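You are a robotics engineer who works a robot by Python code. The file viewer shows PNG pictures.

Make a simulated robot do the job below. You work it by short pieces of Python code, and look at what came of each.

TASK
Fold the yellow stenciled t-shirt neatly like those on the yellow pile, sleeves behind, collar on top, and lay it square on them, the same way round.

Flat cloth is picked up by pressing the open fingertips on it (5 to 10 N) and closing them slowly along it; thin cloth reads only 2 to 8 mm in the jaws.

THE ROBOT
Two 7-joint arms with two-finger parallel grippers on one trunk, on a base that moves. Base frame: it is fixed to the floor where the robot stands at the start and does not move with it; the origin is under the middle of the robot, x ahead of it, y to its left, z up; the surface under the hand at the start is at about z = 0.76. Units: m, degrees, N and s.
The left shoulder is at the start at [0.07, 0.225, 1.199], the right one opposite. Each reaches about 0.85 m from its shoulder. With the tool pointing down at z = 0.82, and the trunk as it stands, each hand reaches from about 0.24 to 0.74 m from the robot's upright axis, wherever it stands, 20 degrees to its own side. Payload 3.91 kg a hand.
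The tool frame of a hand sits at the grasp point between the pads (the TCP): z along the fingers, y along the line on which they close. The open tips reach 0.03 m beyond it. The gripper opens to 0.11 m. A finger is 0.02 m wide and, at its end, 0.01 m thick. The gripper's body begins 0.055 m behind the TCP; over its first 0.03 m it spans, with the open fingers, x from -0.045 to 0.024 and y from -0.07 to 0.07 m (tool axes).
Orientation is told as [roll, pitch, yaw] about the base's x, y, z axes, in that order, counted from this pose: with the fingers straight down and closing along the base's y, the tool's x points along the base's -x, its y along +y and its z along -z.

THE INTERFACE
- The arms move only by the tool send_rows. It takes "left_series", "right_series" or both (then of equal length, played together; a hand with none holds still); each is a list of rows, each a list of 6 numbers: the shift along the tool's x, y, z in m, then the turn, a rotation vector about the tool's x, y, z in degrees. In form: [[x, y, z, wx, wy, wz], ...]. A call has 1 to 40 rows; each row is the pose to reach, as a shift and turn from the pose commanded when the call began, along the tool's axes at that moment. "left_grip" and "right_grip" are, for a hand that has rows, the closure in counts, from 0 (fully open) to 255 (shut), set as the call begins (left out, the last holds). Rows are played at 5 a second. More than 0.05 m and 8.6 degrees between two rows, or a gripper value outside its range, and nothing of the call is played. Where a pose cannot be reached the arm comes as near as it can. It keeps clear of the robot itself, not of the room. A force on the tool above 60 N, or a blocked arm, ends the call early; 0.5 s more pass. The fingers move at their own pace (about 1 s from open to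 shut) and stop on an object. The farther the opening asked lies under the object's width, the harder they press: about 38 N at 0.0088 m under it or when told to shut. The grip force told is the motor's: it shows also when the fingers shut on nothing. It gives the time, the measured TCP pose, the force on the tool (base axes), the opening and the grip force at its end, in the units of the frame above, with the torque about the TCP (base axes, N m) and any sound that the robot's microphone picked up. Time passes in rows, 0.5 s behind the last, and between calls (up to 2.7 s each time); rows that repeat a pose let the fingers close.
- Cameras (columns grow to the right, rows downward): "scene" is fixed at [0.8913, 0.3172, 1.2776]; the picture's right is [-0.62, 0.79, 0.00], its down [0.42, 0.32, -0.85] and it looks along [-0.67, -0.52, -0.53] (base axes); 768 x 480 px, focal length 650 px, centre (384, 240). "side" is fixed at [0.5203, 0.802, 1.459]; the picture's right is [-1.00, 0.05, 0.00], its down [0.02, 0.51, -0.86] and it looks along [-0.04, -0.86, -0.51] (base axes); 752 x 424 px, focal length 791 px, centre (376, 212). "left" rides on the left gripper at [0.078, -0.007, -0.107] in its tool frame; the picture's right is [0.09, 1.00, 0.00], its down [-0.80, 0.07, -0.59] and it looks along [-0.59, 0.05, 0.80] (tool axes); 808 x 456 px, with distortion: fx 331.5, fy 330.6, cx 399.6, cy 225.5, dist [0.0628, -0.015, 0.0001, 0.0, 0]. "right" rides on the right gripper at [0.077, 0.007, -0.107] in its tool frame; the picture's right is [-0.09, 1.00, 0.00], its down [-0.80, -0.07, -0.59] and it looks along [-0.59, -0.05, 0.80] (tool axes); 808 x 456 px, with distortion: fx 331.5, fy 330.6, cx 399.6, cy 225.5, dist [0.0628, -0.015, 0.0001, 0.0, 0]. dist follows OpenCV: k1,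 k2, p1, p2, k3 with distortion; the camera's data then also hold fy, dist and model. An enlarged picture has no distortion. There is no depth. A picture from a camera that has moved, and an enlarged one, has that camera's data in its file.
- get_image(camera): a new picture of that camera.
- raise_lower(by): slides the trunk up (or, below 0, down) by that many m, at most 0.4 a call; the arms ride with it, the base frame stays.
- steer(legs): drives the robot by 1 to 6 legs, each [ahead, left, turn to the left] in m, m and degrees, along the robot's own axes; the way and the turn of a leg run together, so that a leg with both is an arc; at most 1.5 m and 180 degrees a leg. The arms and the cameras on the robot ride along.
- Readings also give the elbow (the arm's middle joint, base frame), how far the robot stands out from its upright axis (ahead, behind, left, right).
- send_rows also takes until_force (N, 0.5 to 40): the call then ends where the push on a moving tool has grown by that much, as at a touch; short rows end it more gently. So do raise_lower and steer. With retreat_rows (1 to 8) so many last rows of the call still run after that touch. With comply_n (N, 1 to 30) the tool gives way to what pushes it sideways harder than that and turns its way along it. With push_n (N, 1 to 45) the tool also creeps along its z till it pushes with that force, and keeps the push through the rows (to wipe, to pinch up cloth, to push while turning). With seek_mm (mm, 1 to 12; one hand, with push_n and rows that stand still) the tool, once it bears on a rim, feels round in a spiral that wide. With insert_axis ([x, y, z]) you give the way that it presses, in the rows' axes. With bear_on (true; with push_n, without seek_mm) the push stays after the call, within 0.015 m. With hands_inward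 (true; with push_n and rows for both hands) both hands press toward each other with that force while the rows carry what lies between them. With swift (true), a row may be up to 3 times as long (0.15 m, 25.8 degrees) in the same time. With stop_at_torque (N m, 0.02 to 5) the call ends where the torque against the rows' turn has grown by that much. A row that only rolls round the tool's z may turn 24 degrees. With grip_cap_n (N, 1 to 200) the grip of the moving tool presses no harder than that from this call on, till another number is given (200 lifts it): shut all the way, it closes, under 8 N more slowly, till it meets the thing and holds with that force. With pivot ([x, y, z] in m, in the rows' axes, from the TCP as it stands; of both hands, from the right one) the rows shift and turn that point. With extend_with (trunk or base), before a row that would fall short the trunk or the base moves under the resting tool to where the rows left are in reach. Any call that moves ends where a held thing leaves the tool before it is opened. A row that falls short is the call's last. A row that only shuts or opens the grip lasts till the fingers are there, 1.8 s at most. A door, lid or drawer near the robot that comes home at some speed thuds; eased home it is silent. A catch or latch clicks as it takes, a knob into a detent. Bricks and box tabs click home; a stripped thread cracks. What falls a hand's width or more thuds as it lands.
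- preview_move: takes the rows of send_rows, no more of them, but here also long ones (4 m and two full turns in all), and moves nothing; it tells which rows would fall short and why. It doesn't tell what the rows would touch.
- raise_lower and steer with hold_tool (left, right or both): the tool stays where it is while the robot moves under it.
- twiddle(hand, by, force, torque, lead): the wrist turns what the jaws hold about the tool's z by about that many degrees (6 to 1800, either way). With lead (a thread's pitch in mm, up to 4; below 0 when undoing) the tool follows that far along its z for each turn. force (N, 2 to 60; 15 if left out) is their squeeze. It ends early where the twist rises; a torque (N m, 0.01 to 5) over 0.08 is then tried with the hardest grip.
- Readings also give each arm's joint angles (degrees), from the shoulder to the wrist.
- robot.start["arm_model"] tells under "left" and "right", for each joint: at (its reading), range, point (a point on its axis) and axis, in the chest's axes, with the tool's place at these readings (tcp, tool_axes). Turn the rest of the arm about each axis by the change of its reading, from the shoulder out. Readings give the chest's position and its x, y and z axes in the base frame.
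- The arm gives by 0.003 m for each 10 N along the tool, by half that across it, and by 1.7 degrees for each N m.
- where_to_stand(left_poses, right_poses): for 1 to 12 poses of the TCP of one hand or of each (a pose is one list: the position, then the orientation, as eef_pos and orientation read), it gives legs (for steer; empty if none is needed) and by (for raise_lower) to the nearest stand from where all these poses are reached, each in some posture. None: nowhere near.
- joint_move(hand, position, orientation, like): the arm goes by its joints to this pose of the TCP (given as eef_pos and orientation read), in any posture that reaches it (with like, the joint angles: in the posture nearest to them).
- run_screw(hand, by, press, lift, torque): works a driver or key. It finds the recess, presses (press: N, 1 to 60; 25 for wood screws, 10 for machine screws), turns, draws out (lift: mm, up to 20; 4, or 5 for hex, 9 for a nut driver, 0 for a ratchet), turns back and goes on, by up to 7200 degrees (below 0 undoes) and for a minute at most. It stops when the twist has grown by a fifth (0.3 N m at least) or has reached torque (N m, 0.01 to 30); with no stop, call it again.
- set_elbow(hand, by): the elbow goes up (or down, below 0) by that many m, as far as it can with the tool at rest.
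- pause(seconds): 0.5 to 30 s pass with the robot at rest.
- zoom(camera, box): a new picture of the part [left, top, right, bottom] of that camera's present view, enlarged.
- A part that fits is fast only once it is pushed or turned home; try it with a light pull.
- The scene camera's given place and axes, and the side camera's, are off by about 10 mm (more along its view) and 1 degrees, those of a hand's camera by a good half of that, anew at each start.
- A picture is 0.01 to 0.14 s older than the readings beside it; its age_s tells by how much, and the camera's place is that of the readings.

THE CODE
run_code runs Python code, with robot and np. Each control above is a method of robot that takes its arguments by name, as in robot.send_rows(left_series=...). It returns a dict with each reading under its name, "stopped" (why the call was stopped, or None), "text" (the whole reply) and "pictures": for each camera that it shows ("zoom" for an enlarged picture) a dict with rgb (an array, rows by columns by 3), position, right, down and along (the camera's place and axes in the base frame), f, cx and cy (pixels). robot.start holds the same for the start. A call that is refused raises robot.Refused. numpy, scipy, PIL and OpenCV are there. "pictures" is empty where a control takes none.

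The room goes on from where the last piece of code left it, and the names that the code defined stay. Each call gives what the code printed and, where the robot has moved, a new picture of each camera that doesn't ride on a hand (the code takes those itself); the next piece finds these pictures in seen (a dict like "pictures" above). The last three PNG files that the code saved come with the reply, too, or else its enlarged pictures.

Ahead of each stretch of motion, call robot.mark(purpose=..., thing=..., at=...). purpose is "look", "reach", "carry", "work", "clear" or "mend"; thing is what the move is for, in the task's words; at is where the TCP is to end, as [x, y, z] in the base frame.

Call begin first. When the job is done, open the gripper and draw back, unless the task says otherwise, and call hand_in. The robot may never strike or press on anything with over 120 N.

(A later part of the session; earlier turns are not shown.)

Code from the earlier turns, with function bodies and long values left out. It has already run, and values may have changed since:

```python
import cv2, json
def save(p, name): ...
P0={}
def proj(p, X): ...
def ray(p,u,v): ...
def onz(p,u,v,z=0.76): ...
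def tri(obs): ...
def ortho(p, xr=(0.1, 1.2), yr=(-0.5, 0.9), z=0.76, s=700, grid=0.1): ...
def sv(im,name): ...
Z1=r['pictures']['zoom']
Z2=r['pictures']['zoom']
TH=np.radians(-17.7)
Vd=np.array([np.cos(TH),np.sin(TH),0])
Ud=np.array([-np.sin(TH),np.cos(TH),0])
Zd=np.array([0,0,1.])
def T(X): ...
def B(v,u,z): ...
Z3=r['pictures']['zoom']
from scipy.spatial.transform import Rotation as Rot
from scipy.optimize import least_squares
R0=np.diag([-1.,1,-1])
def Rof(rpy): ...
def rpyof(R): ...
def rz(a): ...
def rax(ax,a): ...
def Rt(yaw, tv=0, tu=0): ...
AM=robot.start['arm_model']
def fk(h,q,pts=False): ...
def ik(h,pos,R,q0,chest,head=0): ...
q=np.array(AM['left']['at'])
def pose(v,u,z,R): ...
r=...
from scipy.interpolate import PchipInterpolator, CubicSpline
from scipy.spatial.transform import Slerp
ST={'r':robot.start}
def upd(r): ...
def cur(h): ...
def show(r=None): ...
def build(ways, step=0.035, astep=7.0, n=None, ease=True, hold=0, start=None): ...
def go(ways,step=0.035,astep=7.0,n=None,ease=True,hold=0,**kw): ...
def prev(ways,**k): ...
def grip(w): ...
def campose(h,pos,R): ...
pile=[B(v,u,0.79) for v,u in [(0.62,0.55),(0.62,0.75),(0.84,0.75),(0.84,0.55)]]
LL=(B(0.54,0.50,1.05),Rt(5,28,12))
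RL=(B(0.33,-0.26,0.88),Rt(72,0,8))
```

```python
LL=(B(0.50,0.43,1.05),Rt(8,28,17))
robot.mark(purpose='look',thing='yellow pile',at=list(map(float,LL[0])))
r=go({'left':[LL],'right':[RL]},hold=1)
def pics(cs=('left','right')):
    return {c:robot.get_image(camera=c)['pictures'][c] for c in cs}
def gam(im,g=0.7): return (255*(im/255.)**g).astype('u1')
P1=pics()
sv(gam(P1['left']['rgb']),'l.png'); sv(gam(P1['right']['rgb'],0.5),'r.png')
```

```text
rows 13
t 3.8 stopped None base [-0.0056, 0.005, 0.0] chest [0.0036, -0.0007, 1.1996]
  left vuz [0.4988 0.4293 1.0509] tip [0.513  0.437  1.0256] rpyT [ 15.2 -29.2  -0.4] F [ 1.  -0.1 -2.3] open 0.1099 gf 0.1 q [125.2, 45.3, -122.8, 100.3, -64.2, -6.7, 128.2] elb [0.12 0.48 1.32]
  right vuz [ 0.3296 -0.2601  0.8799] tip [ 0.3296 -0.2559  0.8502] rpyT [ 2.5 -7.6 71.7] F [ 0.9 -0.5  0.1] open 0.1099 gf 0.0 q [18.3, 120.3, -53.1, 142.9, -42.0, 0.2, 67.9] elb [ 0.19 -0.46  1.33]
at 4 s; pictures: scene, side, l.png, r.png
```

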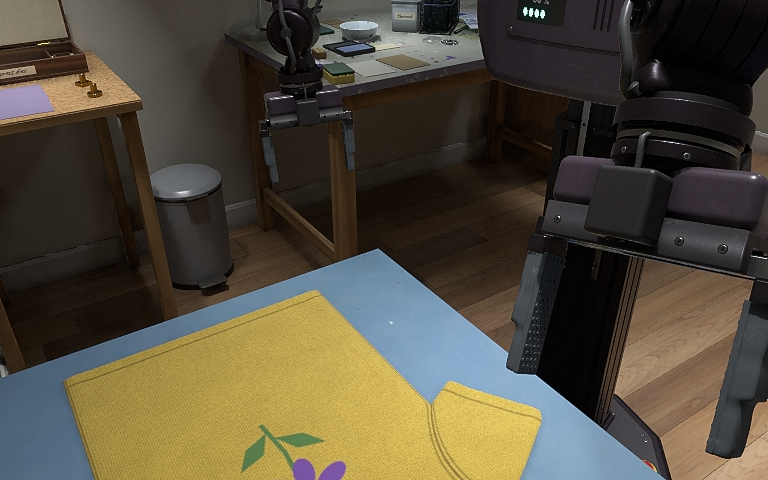

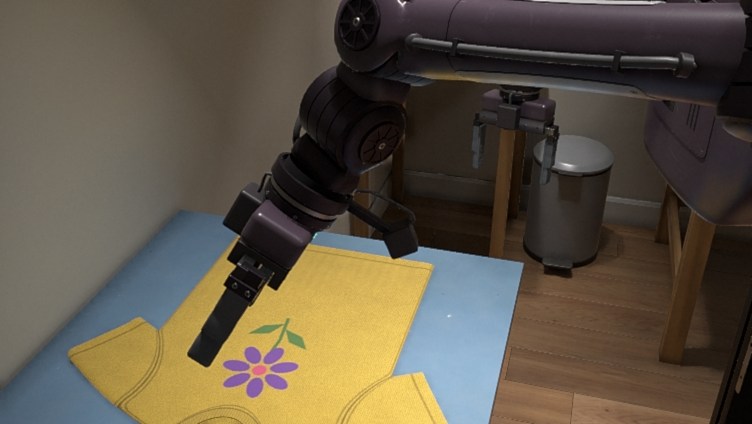

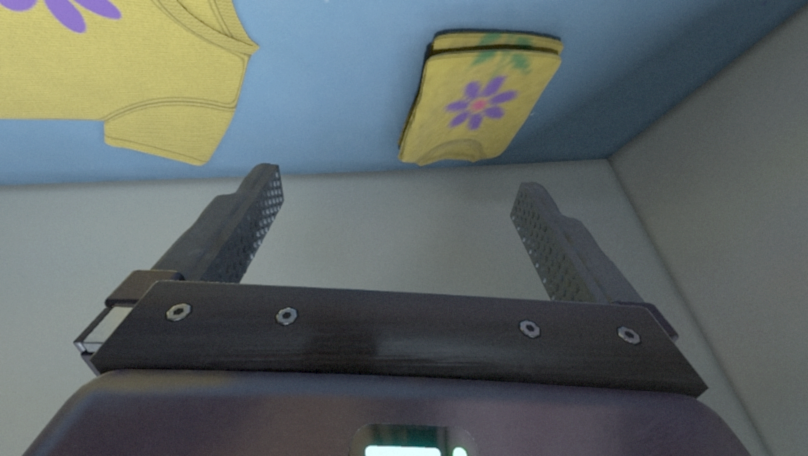

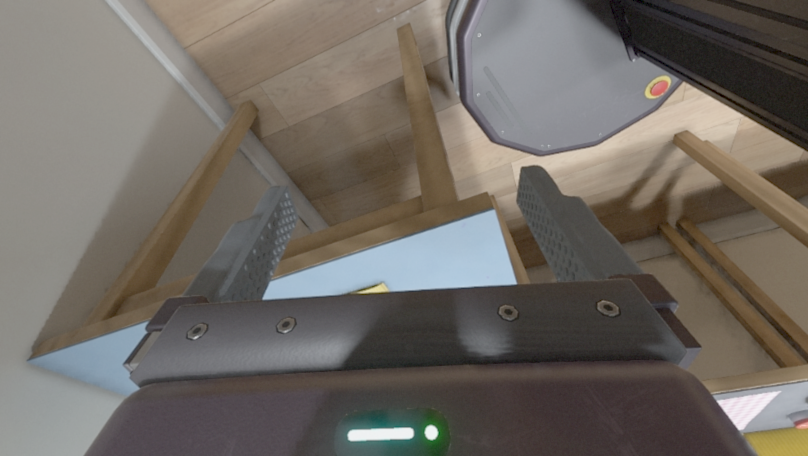

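```python
def orthoT(p,vr=(0.25,0.95),ur=(-0.2,0.85),z=0.762,s=900,grid=0.05):
    H=int((vr[1]-vr[0])*s); W=int((ur[1]-ur[0])*s)
    vs=vr[1]-(np.arange(H)+.5)/s; us=ur[1]-(np.arange(W)+.5)/s
    Vv,Uu=np.meshgrid(vs,us,indexing='ij')
    X=Vv[...,None]*Vd+Uu[...,None]*Ud+z*Zd
    u,v,zz=proj(p,X); u=np.where(zz>0,u,-10)
    im=cv2.remap(np.ascontiguousarray(p['rgb']),u.astype('f4'),v.astype('f4'),cv2.INTER_CUBIC)
    ov=im.copy(); xs=np.arange(np.ceil(vr[0]/grid-1e-6)*grid,vr[1],grid); ys=np.arange(np.ceil(ur[0]/grid-1e-6)*grid,ur[1],grid)
    for x in xs: r=int((vr[1]-x)*s); cv2.line(ov,(0,r),(W,r),(255,255,255),1)
    for y in ys: c=int((ur[1]-y)*s); cv2.line(ov,(c,0),(c,H),(255,255,255),1)
    im=cv2.addWeighted(im,0.72,ov,0.28,0)
    for x in xs: r=int((vr[1]-x)*s); cv2.putText(im,'%.2f'%x,(2,r-2),0,0.38,(255,40,40),1)
    for y in ys: c=int((ur[1]-y)*s); cv2.putText(im,'%.2f'%y,(c+2,12),0,0.38,(255,40,40),1)
    return im
def zm(c,box): return robot.zoom(camera=c,box=box)['pictures']['zoom']
ZP=zm('left',[370,15,590,180]); sv(gam(ZP['rgb']),'z1.png')
for q in [(398,28),(412,24),(240,104),(256,106),(674,138),(688,131),(659,225),(680,222)]: print(q,T(onz(P1['right'],*q,0)).round(3))
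for z in [0.15,0.2,0.25]:
    print(z,[onz(P1['right'],*q,z).round(3)[:2].tolist() for q in [(459,30),(463,97),(493,142),(540,155),(598,144),(660,107)]])
print('flower',T(tri([(P1['left'],479,105),(Z1,680,238)])[0]),tri([(P1['left'],479,105),(Z1,680,238)])[1])
sv(gam(orthoT(ZP,(0.55,0.92),(0.48,0.85),z=0.788,s=2000,grid=0.02)),'z2.png')
sv(gam(orthoT(Z1,(0.55,0.92),(0.48,0.85),z=0.788,s=2000,grid=0.02),0.55),'z3.png')
```

```text
(398, 28) [ 0.345 -0.11  -0.   ]
(412, 24) [ 0.309 -0.104  0.   ]
(240, 104) [ 0.842 -0.115  0.   ]
(256, 106) [ 0.805 -0.092  0.   ]
(674, 138) [-0.364  0.568  0.   ]
(688, 131) [-0.402  0.558  0.   ]
(659, 225) [-0.366  1.015  0.   ]
(680, 222) [-0.443  1.033  0.   ]
0.15 [[0.18, -0.15], [0.253, -0.019], [0.26, 0.146], [0.18, 0.279], [0.044, 0.358], [-0.112, 0.357]]
0.2 [[0.18, -0.167], [0.249, -0.044], [0.255, 0.112], [0.18, 0.236], [0.052, 0.311], [-0.094, 0.31]]
0.25 [[0.18, -0.183], [0.244, -0.068], [0.25, 0.078], [0.18, 0.194], [0.06, 0.264], [-0.076, 0.263]]
flower [0.69573879 0.62925073 0.80029571] [0.0017 0.0017]
at 4 s; pictures: z1.png, z2.png, z3.png
```

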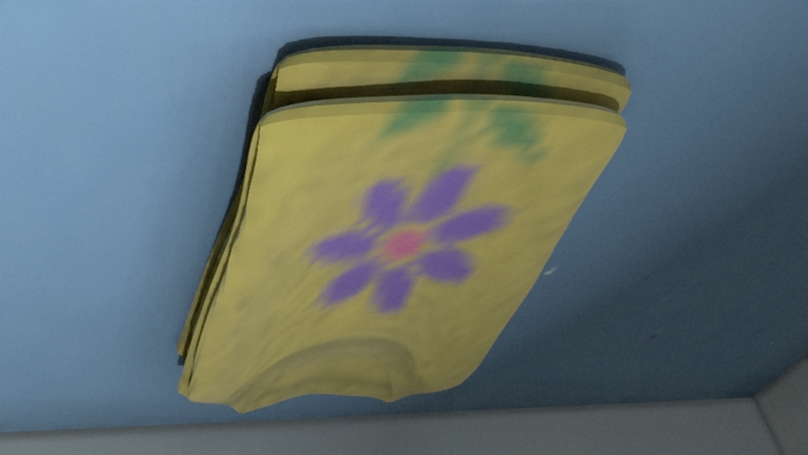

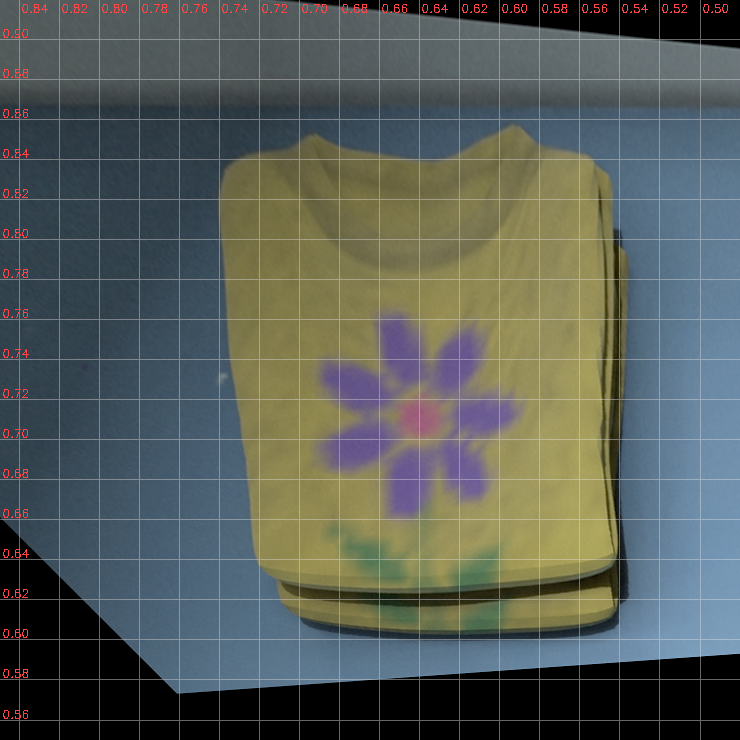

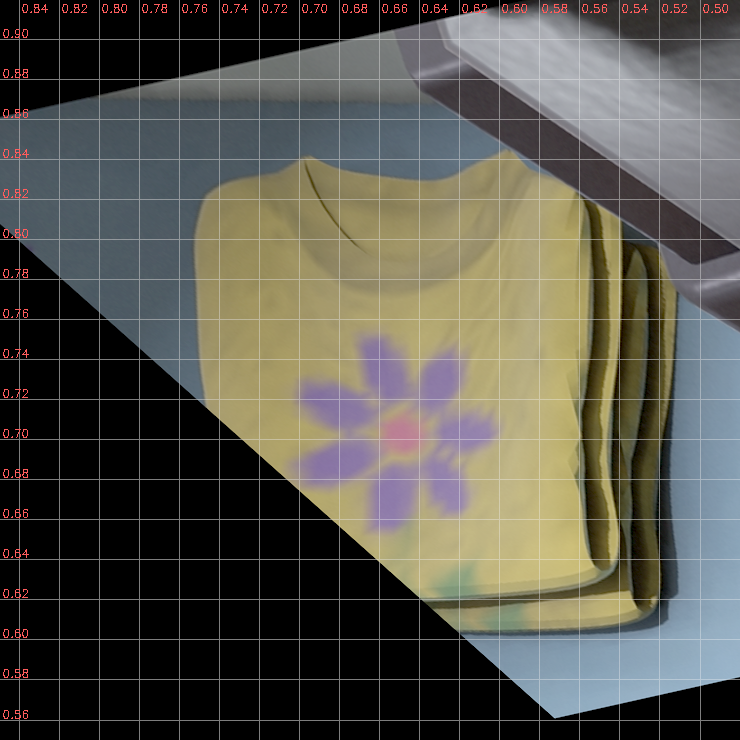

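```python
for n,a,b in [('fold R',(262,122),(632,112)),('neck R',(241,412),(405,385)),('neck L',(388,401),(552,404)),('sh L',(464,383),(680,388)),('flower',(404,243),(680,238))]:
    X,res=tri([(ZP,*a),(Z1,*b)]); print(n,T(X).round(3),res)
robot.mark(purpose='reach',thing='yellow stenciled t-shirt',at=list(map(float,B(0.501,0.318,0.79))))
r=go({'left':[(B(0.501,0.318,0.85),Rt(-90))],'right':[(B(0.501,-0.058,0.85),Rt(90))]},hold=1,left_grip=grip(0.052),right_grip=grip(0.052))
P2=pics()
sv(gam(P2['left']['rgb']),'l.png'); sv(gam(P2['right']['rgb']),'r.png')
sv(np.hstack([gam(orthoT(P2['left'],(0.3,0.8),(0.1,0.42),s=1500,grid=0.02,z=0.763)),gam(orthoT(P2['right'],(0.3,0.8),(-0.15,0.17),s=1500,grid=0.02,z=0.763))]),'o.png')
```

```text
fold R [0.631 0.538 0.798] [0.0019 0.0019]
neck R [0.838 0.584 0.797] [0.0025 0.0025]
neck L [0.833 0.681 0.798] [0.0019 0.0019]
sh L [0.785 0.703 0.819] [0.003 0.003]
flower [0.696 0.63  0.8  ] [0.0013 0.0013]
rows 18
t 7.7 stopped None base [-0.0056, 0.005, 0.0] chest [0.0058, -0.0008, 1.199]
  left vuz [0.5009 0.3177 0.8502] tip [0.5007 0.3176 0.8202] rpyT [ -0.4  -0.2 -90.1] F [ 1.3  1.2 -0.1] open 0.0519 gf 0.1 q [100.1, 18.9, -126.1, 72.5, -61.0, 18.8, 37.5] elb [0.25 0.4  1.24]
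  right vuz [ 0.5003 -0.0573  0.8506] tip [ 0.5003 -0.0573  0.8206] rpyT [ 0.  -0.1 89.9] F [-1.4 -1.2 -0.1] open 0.0525 gf 0.1 q [85.8, 46.9, -100.0, 102.2, -77.6, -5.8, 72.8] elb [ 0.41 -0.32  1.18]
at 8 s; pictures: scene, side, l.png, r.png, o.png
```

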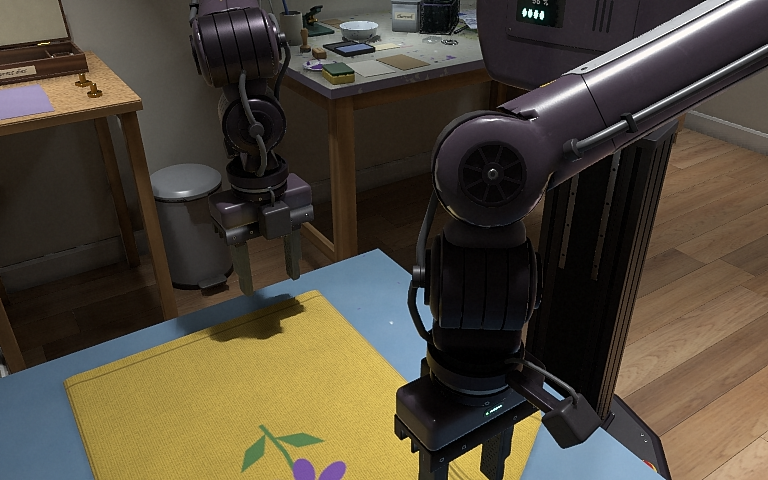

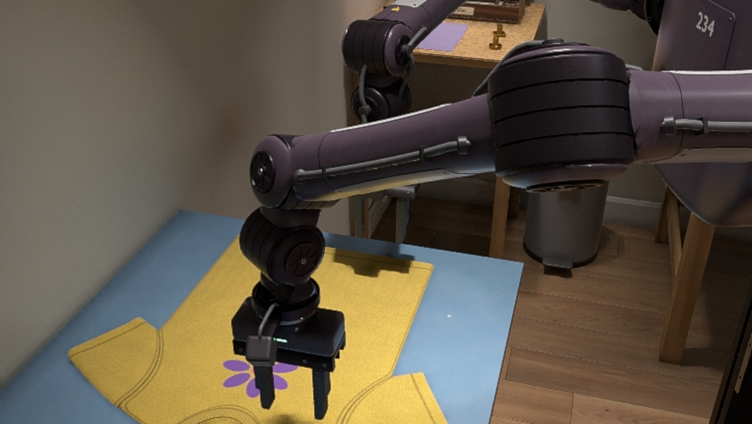

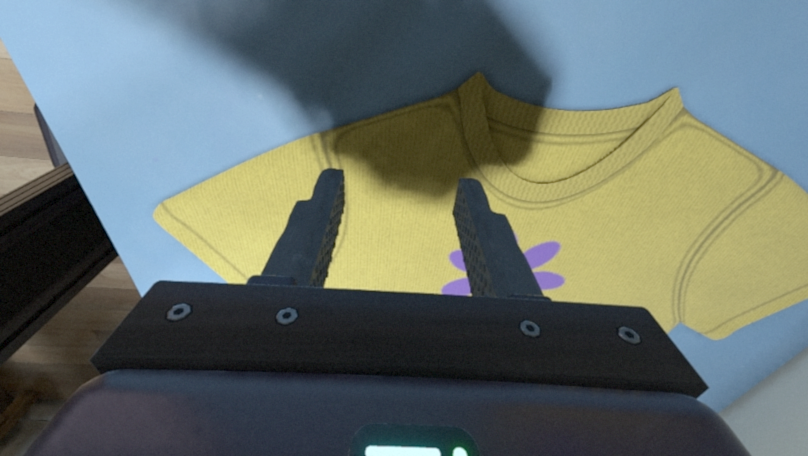

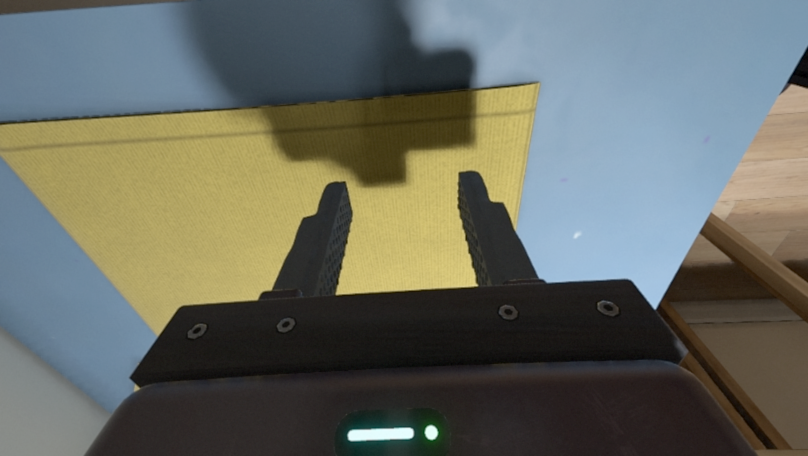

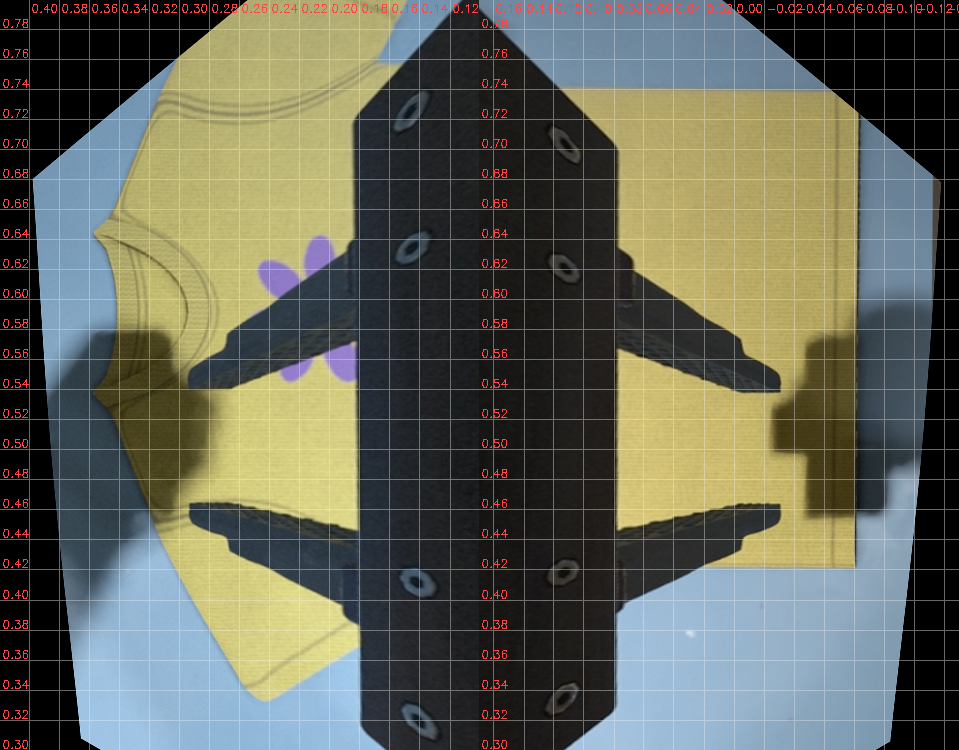

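```python
Za=zm('right',[500,50,620,260]); Zb=zm('left',[440,50,720,200]); Zc=zm('right',[0,90,200,340])
sv(Za['rgb'],'z1.png'); sv(Zb['rgb'],'z2.png'); sv(Zc['rgb'],'z3.png')
def blob(p,u,v,kind,r=8):
    im=p['rgb'][int(v)-r:int(v)+r+1,int(u)-r:int(u)+r+1].astype(float)
    w=im.sum(2) if kind=='w' else im[...,0]-im[...,1]
    w=w-np.median(w) if kind=='w' else w-w.min(); w=np.clip(w-0.55*w.max(),0,None)
    yy,xx=np.mgrid[:2*r+1,:2*r+1]; return int(u)-r+(w*xx).sum()/w.sum(), int(v)-r+(w*yy).sum()/w.sum()
obsA=[(P0['scene'],*blob(P0['scene'],391,323,'w')),(P0['side'],*blob(P0['side'],449,316,'w')),(P2['right'],*blob(P2['right'],577,235,'w'))]
X,res=tri(obsA); print('speck',T(X).round(4),res,[T(onz(*o,0.76)).round(4) for o in obsA])
obsF=[(P0['left'],*blob(P0['left'],318,226,'p')),(P0['right'],*blob(P0['right'],571,181,'p')),(P0['side'],*blob(P0['side'],259,370,'p'))]
X,res=tri(obsF); print('flower',T(X).round(4),res,[T(onz(*o,0.763)).round(4) for o in obsF])
for n,o in [('neck far',[(P0['right'],638,228),(P1['left'],259,46),(P2['left'],679,87)]),('neck near',[(P0['right'],689,160),(P0['left'],431,227),(P2['left'],479,71)]),('hem near',[(P0['side'],433,264),(P2['right'],539,82)]),('sleeve tip',[(P0['left'],424,41),(P2['left'],153,213)]),('far armpit',[(P0['right'],498,257),(P1['left'],104,120),(P2['left'],680,323),(P0['side'],160,329)])]:
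    X,res=tri(o); print(n,T(X).round(4),res,[T(onz(*k,0.763)).round(3)[:2] for k in o])
```

```text
speck [0.378  0.0375 0.754 ] [0.0051 0.0048 0.0051] [array([0.3858, 0.0507, 0.76  ]), array([0.3812, 0.0404, 0.76  ]), array([0.3761, 0.0318, 0.76  ])]
flower [0.5963 0.2152 0.7621] [0.0015 0.0014 0.0007] [array([0.5973, 0.2145, 0.763 ]), array([0.5944, 0.2145, 0.763 ]), array([0.5959, 0.2171, 0.763 ])]
neck far [0.6484 0.3596 0.7661] [0.0013 0.0031 0.0043] [array([0.652, 0.363]), array([0.654, 0.361]), array([0.646, 0.358])]
neck near [0.536  0.3588 0.7627] [0.0041 0.0026 0.0022] [array([0.532, 0.355]), array([0.538, 0.361]), array([0.538, 0.358])]
hem near [ 0.4244 -0.0798  0.7617] [0.0032 0.0032] [array([ 0.427, -0.076]), array([ 0.422, -0.081])]
sleeve tip [0.3365 0.2523 0.768 ] [0.002 0.002] [array([0.336, 0.254]), array([0.334, 0.247])]
far armpit [0.7604 0.1717 0.7641] [0.0012 0.0052 0.0036 0.0035] [array([0.76 , 0.171]), array([0.769, 0.17 ]), array([0.76 , 0.167]), array([0.759, 0.175])]
at 8 s; pictures: z1.png, z2.png, z3.png
```

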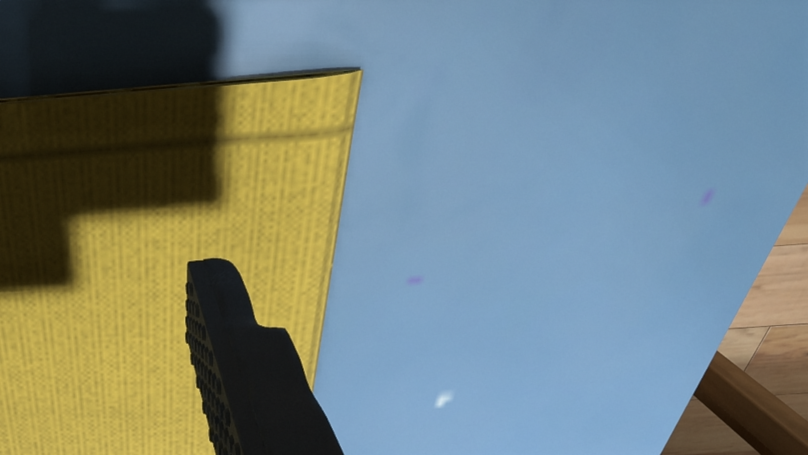

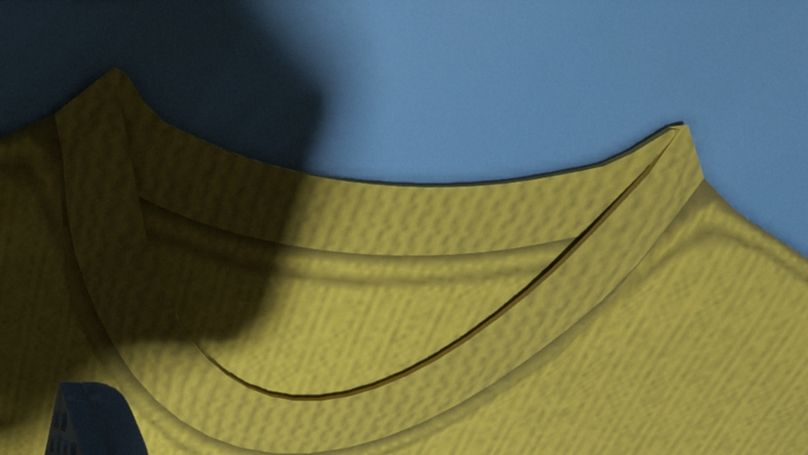

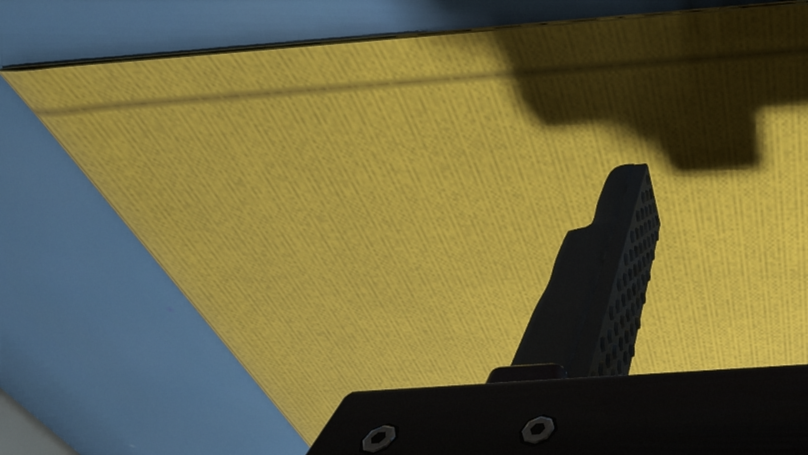

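```python
r=go({'left':[(B(0.501,0.314,0.797),Rt(-90))],'right':[(B(0.495,-0.062,0.797),Rt(90))]},n=4)
Z6=[[0,0,0,0,0,0]]
r=upd(robot.send_rows(left_series=Z6*5,right_series=Z6*5,push_n=7)); show(r); print(r['text'][:300])
P3=pics()
sv(gam(P3['left']['rgb']),'l.png'); sv(gam(P3['right']['rgb']),'r.png')
```

```text
rows 4
t 8.9 stopped None base [-0.0056, 0.005, 0.0] chest [0.0059, -0.0007, 1.1982]
  left vuz [0.5012 0.3144 0.7967] tip [0.5014 0.3144 0.7667] rpyT [  0.3   0.  -90. ] F [ 0.6  1.4 -0.6] open 0.0519 gf 0.1 q [93.8, 16.8, -127.4, 68.2, -56.4, 15.8, 37.5] elb [0.25 0.39 1.21]
  right vuz [ 0.4951 -0.0623  0.7969] tip [ 0.4951 -0.0623  0.7669] rpyT [ 0.  -0.1 89.9] F [0.1 0.3 1.2] open 0.0525 gf 0.1 q [83.6, 45.5, -107.4, 99.5, -68.7, -8.1, 70.9] elb [ 0.41 -0.32  1.17]
t 10.1 stopped None base [-0.0056, 0.005, 0.0] chest [0.0039, -0.0009, 1.1984]
  left vuz [0.5017 0.3141 0.7922] tip [0.5018 0.314  0.7622] rpyT [  0.3  -0.1 -90. ] F [-1.5 -0.2  8.2] open 0.0519 gf 0.1 q [93.0, 16.2, -127.5, 66.9, -56.1, 16.0, 37.1] elb [0.26 0.39 1.2 ]
  right vuz [ 0.4945 -0.0624  0.7924] tip [ 0.4945 -0.0623  0.7624] rpyT [-0.1 -0.2 89.8] F [ 0.3 -2.1  4.4] open 0.0525 gf 0.1 q [83.0, 45.2, -107.6, 98.8, -68.1, -8.4, 70.6] elb [ 0.41 -0.31  1.16]
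time_s: 10.1
left_eef_pos: [0.5734, 0.1467, 0.7922]
left_orientation: [0.3, -0.1, -107.7]
left_force: [-1.5, 0.3, 8.2]
left_mean force: [-0.78, 0.39, 4.72]
left_torque: [0.04, 0.12, 0.17]
left_opening: 0.0519
left_finger_force: 0.1
left_joint angles: [93.0, 16.2, -127.5, 66.9, -56.1, 16.0, 37.1]
lef
at 10 s; pictures: scene, side, l.png, r.png
```

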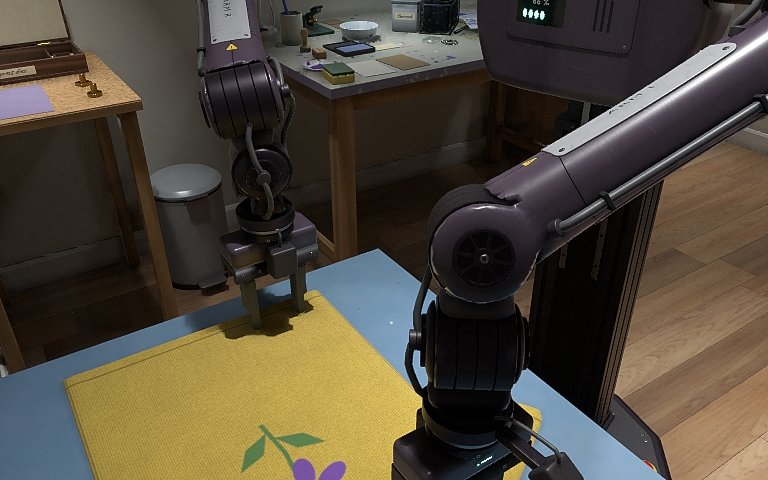

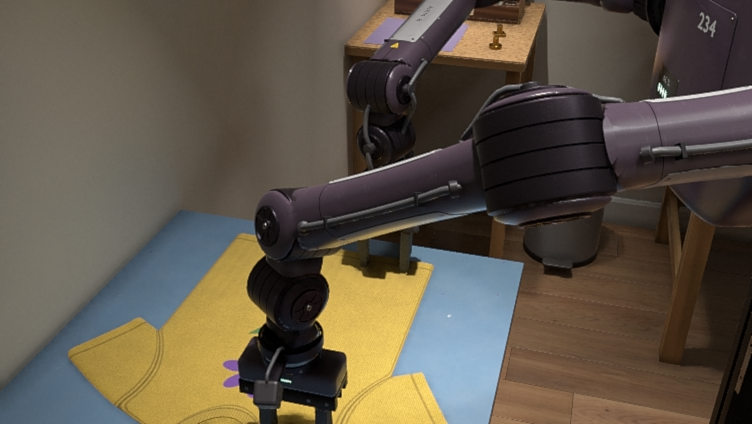

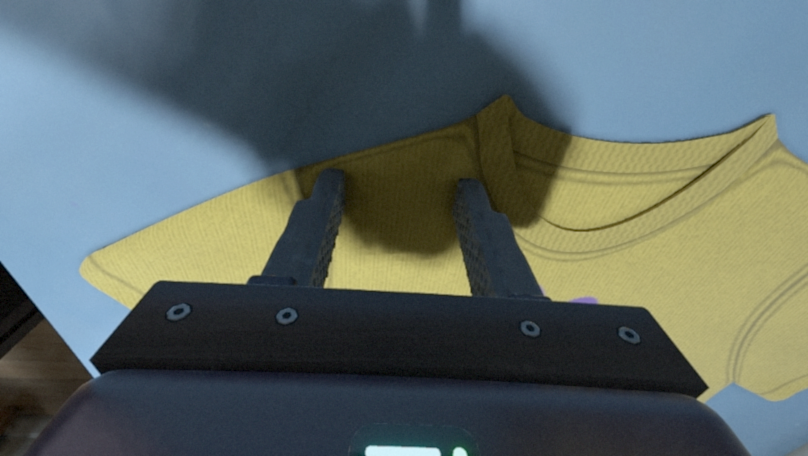

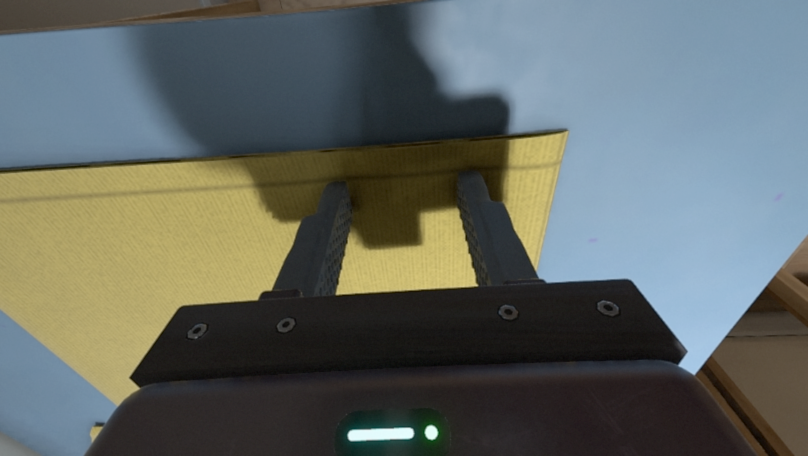

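```python
robot.mark(purpose='work',thing='yellow stenciled t-shirt',at=list(map(float,B(0.501,0.314,0.792))))
r=upd(robot.send_rows(left_series=Z6*2,right_series=Z6*2,push_n=7.5)); show(r)
r=upd(robot.send_rows(left_series=Z6*7,right_series=Z6*7,push_n=7.5,left_grip=255,right_grip=255,grip_cap_n=7.5)); show(r)
P4=pics()
sv(gam(P4['left']['rgb']),'l.png'); sv(gam(P4['right']['rgb']),'r.png')
```

```text
t 10.9 stopped None base [-0.0056, 0.005, 0.0] chest [0.0038, -0.0006, 1.1983]
  left vuz [0.5016 0.314  0.7923] tip [0.5017 0.314  0.7623] rpyT [  0.3   0.  -89.9] F [-0.7  0.7  6.7] open 0.0519 gf 0.2 q [93.0, 16.2, -127.5, 66.9, -56.2, 15.9, 37.2] elb [0.26 0.39 1.2 ]
  right vuz [ 0.4946 -0.0622  0.7922] tip [ 0.4946 -0.0621  0.7622] rpyT [ 0.  -0.1 90.3] F [-0.4 -3.   7.9] open 0.0525 gf 0.1 q [83.0, 45.1, -107.6, 98.6, -68.2, -8.4, 70.1] elb [ 0.41 -0.31  1.16]
t 16.2 stopped None base [-0.0056, 0.005, 0.0] chest [0.004, -0.0007, 1.1982]
  left vuz [0.5025 0.3137 0.7924] tip [0.5027 0.3139 0.7624] rpyT [  0.3   0.3 -89.5] F [-0.5  0.7  7.7] open 0.0043 gf 9.5 q [92.8, 16.0, -127.3, 66.7, -56.5, 15.6, 37.5] elb [0.26 0.39 1.2 ]
  right vuz [ 0.495  -0.0614  0.7922] tip [ 0.495  -0.0613  0.7622] rpyT [ 0.  -0.3 90. ] F [-0.3 -1.5  7.9] open 0.0043 gf 9.0 q [82.8, 45.1, -107.2, 98.5, -68.2, -8.4, 70.3] elb [ 0.41 -0.31  1.16]
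at 16 s; pictures: scene, side, l.png, r.png
```

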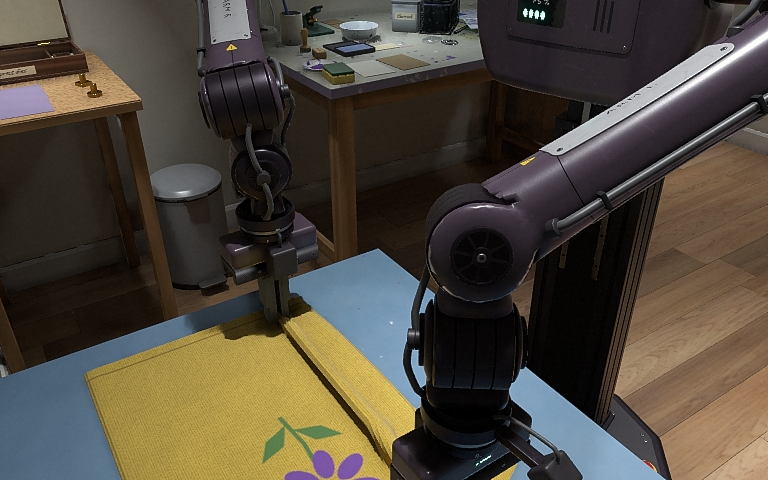

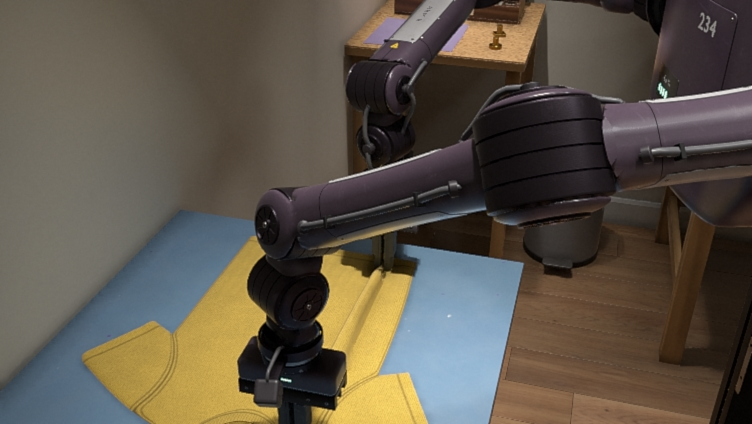

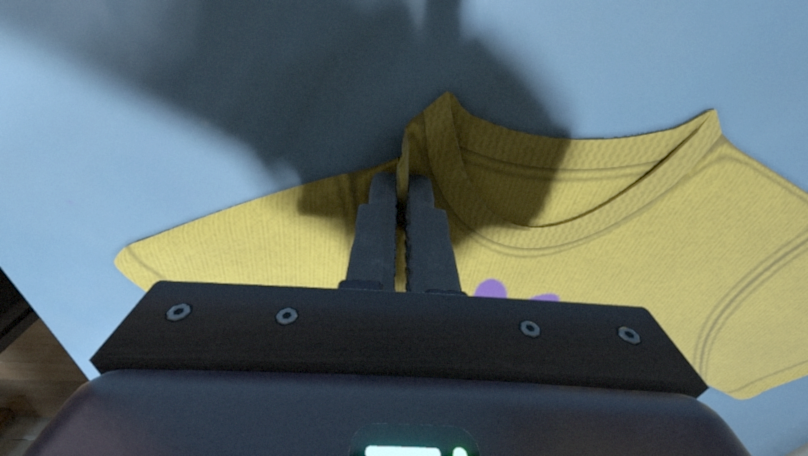

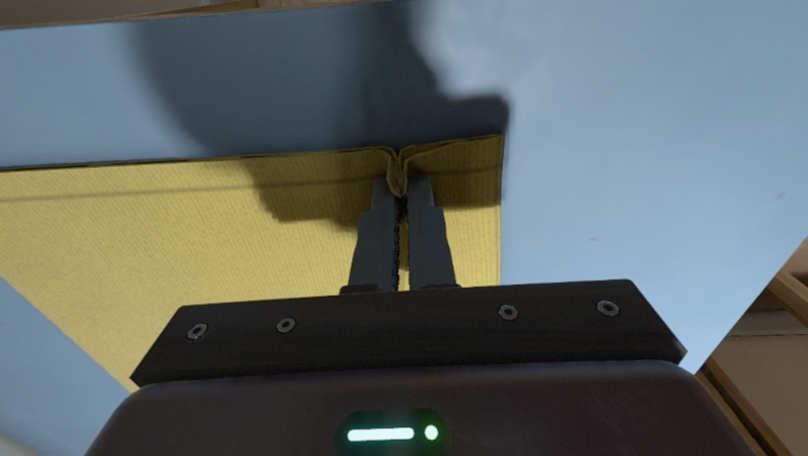

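```python
uL,uR=0.315,-0.063
robot.mark(purpose='work',thing='yellow stenciled t-shirt',at=list(map(float,B(0.59,uL,0.955))))
def both(path,tv=None):
    tv=tv or [0]*len(path)
    out={'left':[],'right':[]}
    for (v,z),t in zip(path,tv):   # v,z of the fingertips
        for h,u,y in [('left',uL,-90),('right',uR,90)]:
            R=Rt(y,t); out[h].append((B(v,u,z)-0.03*R[:,2],R))
    return out
w=both([(0.508,0.79),(0.55,0.87),(0.59,0.925)],[0,3,8])
prev(w,step=0.018)
r=go(w,step=0.018,grip_cap_n=25,left_grip=255,right_grip=255)
P5=pics()
sv(gam(P5['left']['rgb']),'l.png'); sv(gam(P5['right']['rgb']),'r.png')
```

```text
13 rows: every row is in reach
rows 13
t 19.9 stopped None base [-0.0056, 0.005, 0.0] chest [0.0063, -0.0009, 1.1989]
  left vuz [0.5842 0.3161 0.9497] tip [0.5882 0.3158 0.92  ] rpyT [  7.8  -0.4 -90.4] F [-0.5 -0.1 -1.7] open 0.0038 gf 21.1 q [104.7, 12.6, -119.9, 57.1, -67.1, 22.8, 29.5] elb [0.26 0.37 1.26]
  right vuz [ 0.5858 -0.0623  0.9515] tip [ 0.5899 -0.0624  0.9218] rpyT [-7.9  0.4 90.3] F [ 0.4 -0.2 -0.8] open 0.0038 gf 21.4 q [111.1, 42.2, -116.6, 95.7, -73.9, 6.4, 69.4] elb [ 0.4  -0.3   1.27]
at 20 s; pictures: scene, side, l.png, r.png
```

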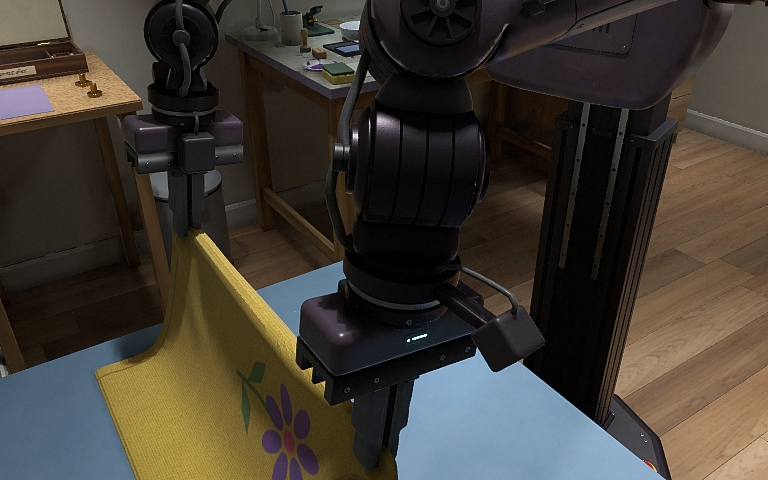

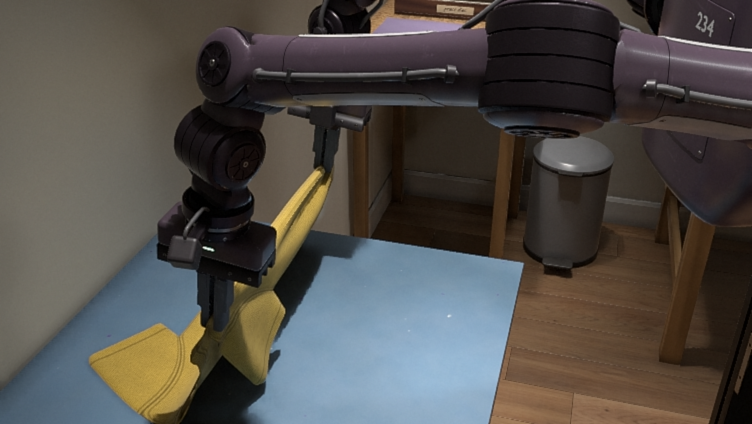

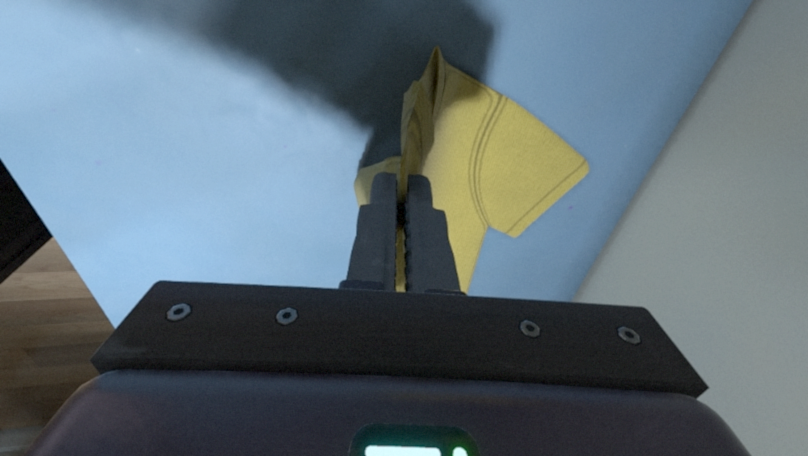

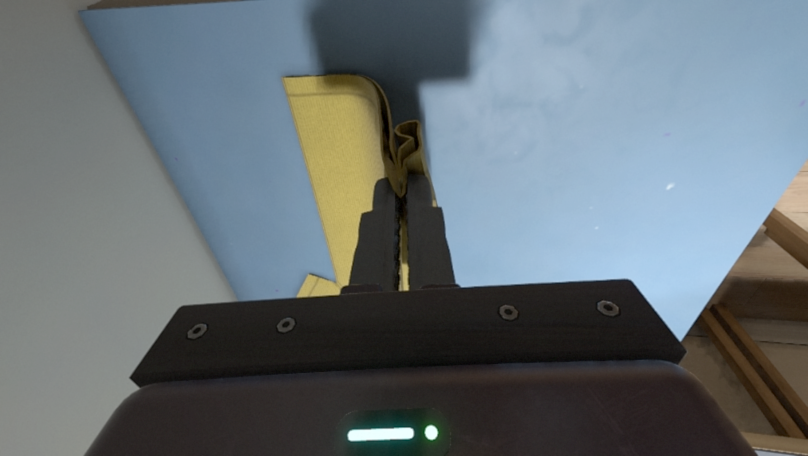

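```python
Za=zm('side',[130,150,420,424]); Zb=zm('left',[320,30,520,240]); Zc=zm('right',[330,60,480,220])
sv(gam(Za['rgb']),'z1.png'); sv(gam(Zb['rgb']),'z2.png'); sv(gam(Zc['rgb']),'z3.png')
S=seen['side']
for q in [(262,384),(285,305),(274,291)]:
    print(q,[T(onz(S,*q,z)).round(3) for z in (0.76,0.78,0.80,0.83,0.86)])
print(tri([(S,262,384),(P5['left'],358,172)]),T(tri([(S,262,384),(P5['left'],358,172)])[0]))
```

```text
(262, 384) [array([0.584, 0.237, 0.76 ]), array([0.574, 0.257, 0.78 ]), array([0.565, 0.277, 0.8  ]), array([0.55 , 0.306, 0.83 ]), array([0.536, 0.335, 0.86 ])]
(285, 305) [array([0.613, 0.077, 0.76 ]), array([0.603, 0.101, 0.78 ]), array([0.592, 0.125, 0.8  ]), array([0.577, 0.162, 0.83 ]), array([0.561, 0.198, 0.86 ])]
(274, 291) [array([0.641, 0.049, 0.76 ]), array([0.629, 0.074, 0.78 ]), array([0.618, 0.099, 0.8  ]), array([0.602, 0.137, 0.83 ]), array([0.585, 0.174, 0.86 ])]
(array([0.62353592, 0.0606195 , 0.77326241]), array([0.0032, 0.0032])) [0.57558832 0.2473254  0.77326241]
at 20 s; pictures: z1.png, z2.png, z3.png
```

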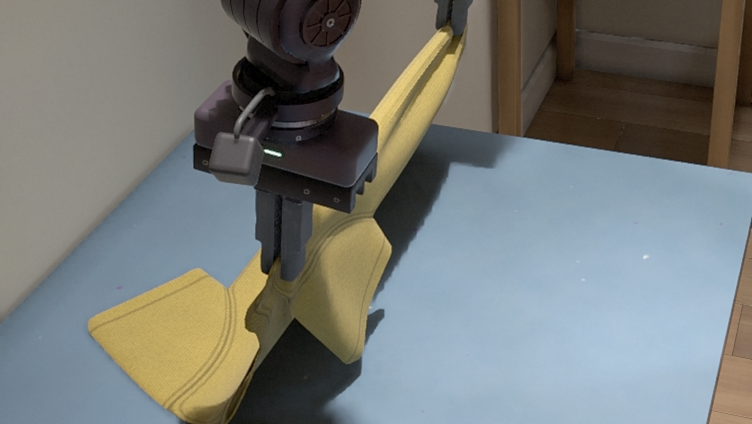

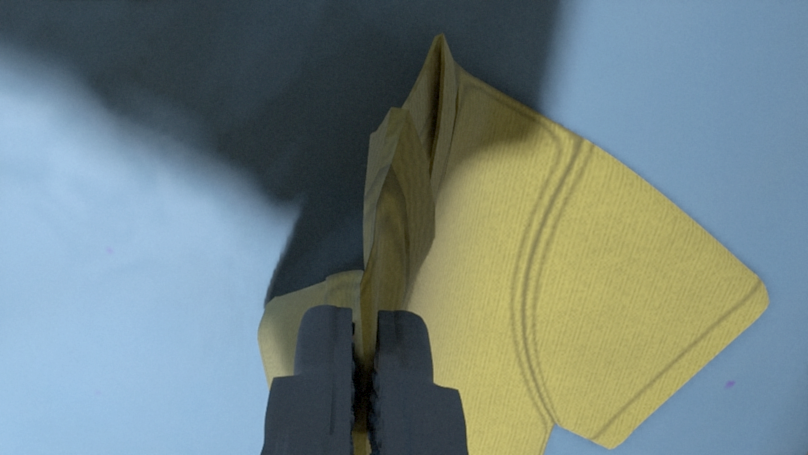

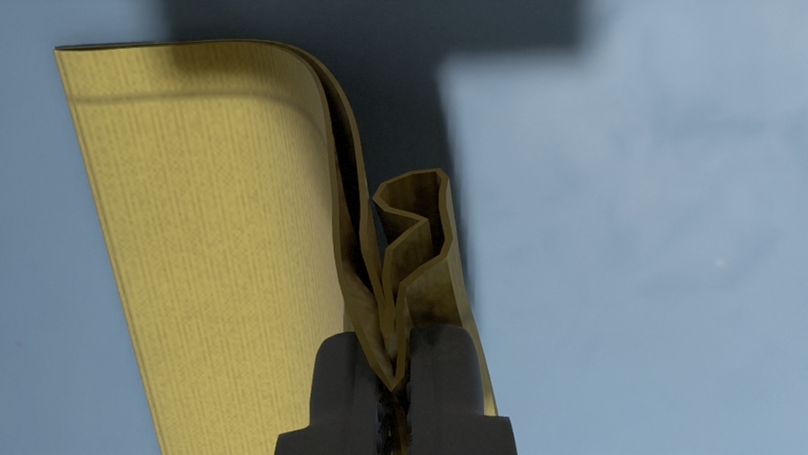

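```python
w=both([(0.562,0.905),(0.50,0.848),(0.455,0.806),(0.425,0.781),(0.408,0.772)],[12,20,27,32,33])
rows=build(w,step=0.016); pv=robot.preview_move(**rows)['text']; print(pv)
if 'every row' in pv:
    robot.mark(purpose='work',thing='yellow stenciled t-shirt',at=list(map(float,w['left'][-1][0])))
    r=go(w,step=0.016)
    P6=pics()
    sv(gam(P6['left']['rgb']),'l.png'); sv(gam(P6['right']['rgb']),'r.png')
```

```text
every row is in reach
rows 19
t 24.9 stopped None base [-0.0056, 0.005, 0.0] chest [0.0043, 0.0007, 1.1986]
  left vuz [0.3904 0.3152 0.7963] tip [0.407  0.3153 0.7713] rpyT [ 33.4  -0.  -89.7] F [ 1.5 -1.  -2.2] open 0.0038 gf 21.3 q [86.1, 56.7, -124.8, 116.6, -23.4, -35.4, 22.5] elb [0.09 0.52 1.18]
  right vuz [ 0.3917 -0.0628  0.7967] tip [ 0.4082 -0.0627  0.7716] rpyT [-33.3  -0.1  90.1] F [ 0.7 -0.1  0.5] open 0.0038 gf 20.9 q [86.4, 30.2, -129.6, 127.4, -74.9, -57.3, 120.7] elb [ 0.43 -0.24  1.17]
at 25 s; pictures: scene, side, l.png, r.png
```

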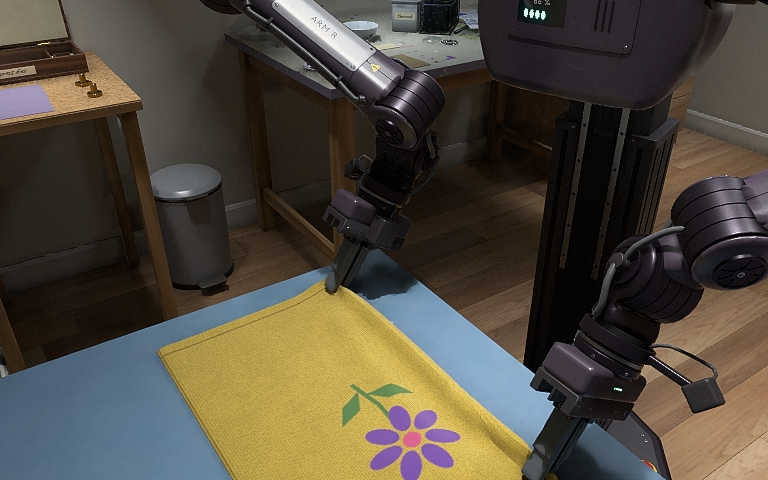

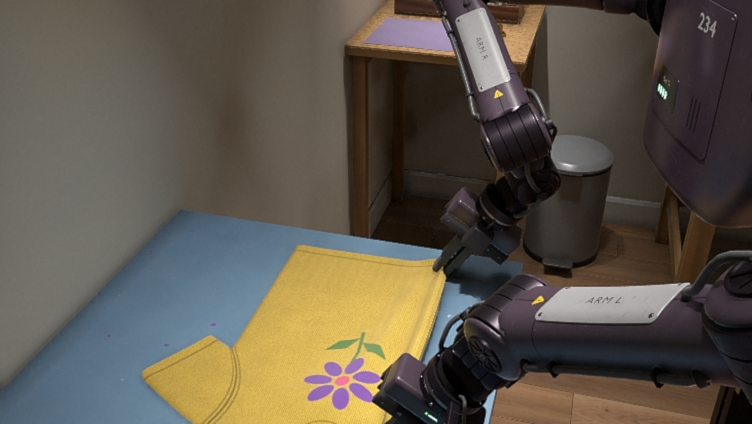

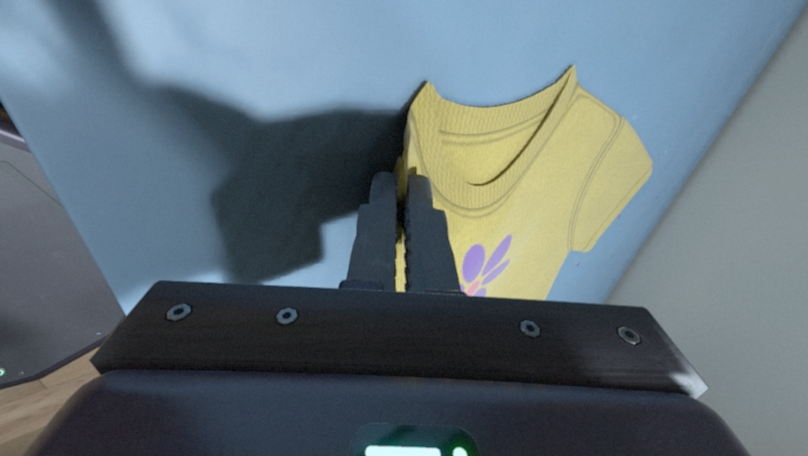

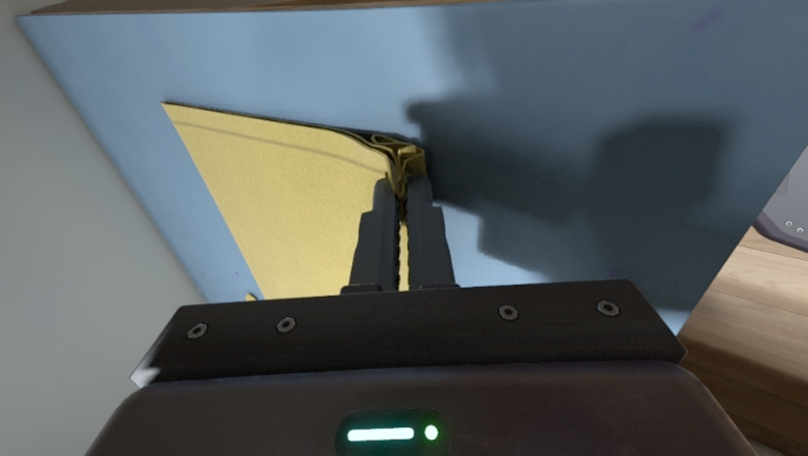

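```python
Za=zm('right',[310,105,460,215]); Zb=zm('left',[340,60,600,230]); Zc=zm('scene',[280,260,600,480])
sv(gam(Za['rgb'],0.55),'z1.png'); sv(gam(Zb['rgb']),'z2.png'); sv(gam(Zc['rgb']),'z3.png')
```

```text
at 26 s; pictures: z1.png, z2.png, z3.png
```

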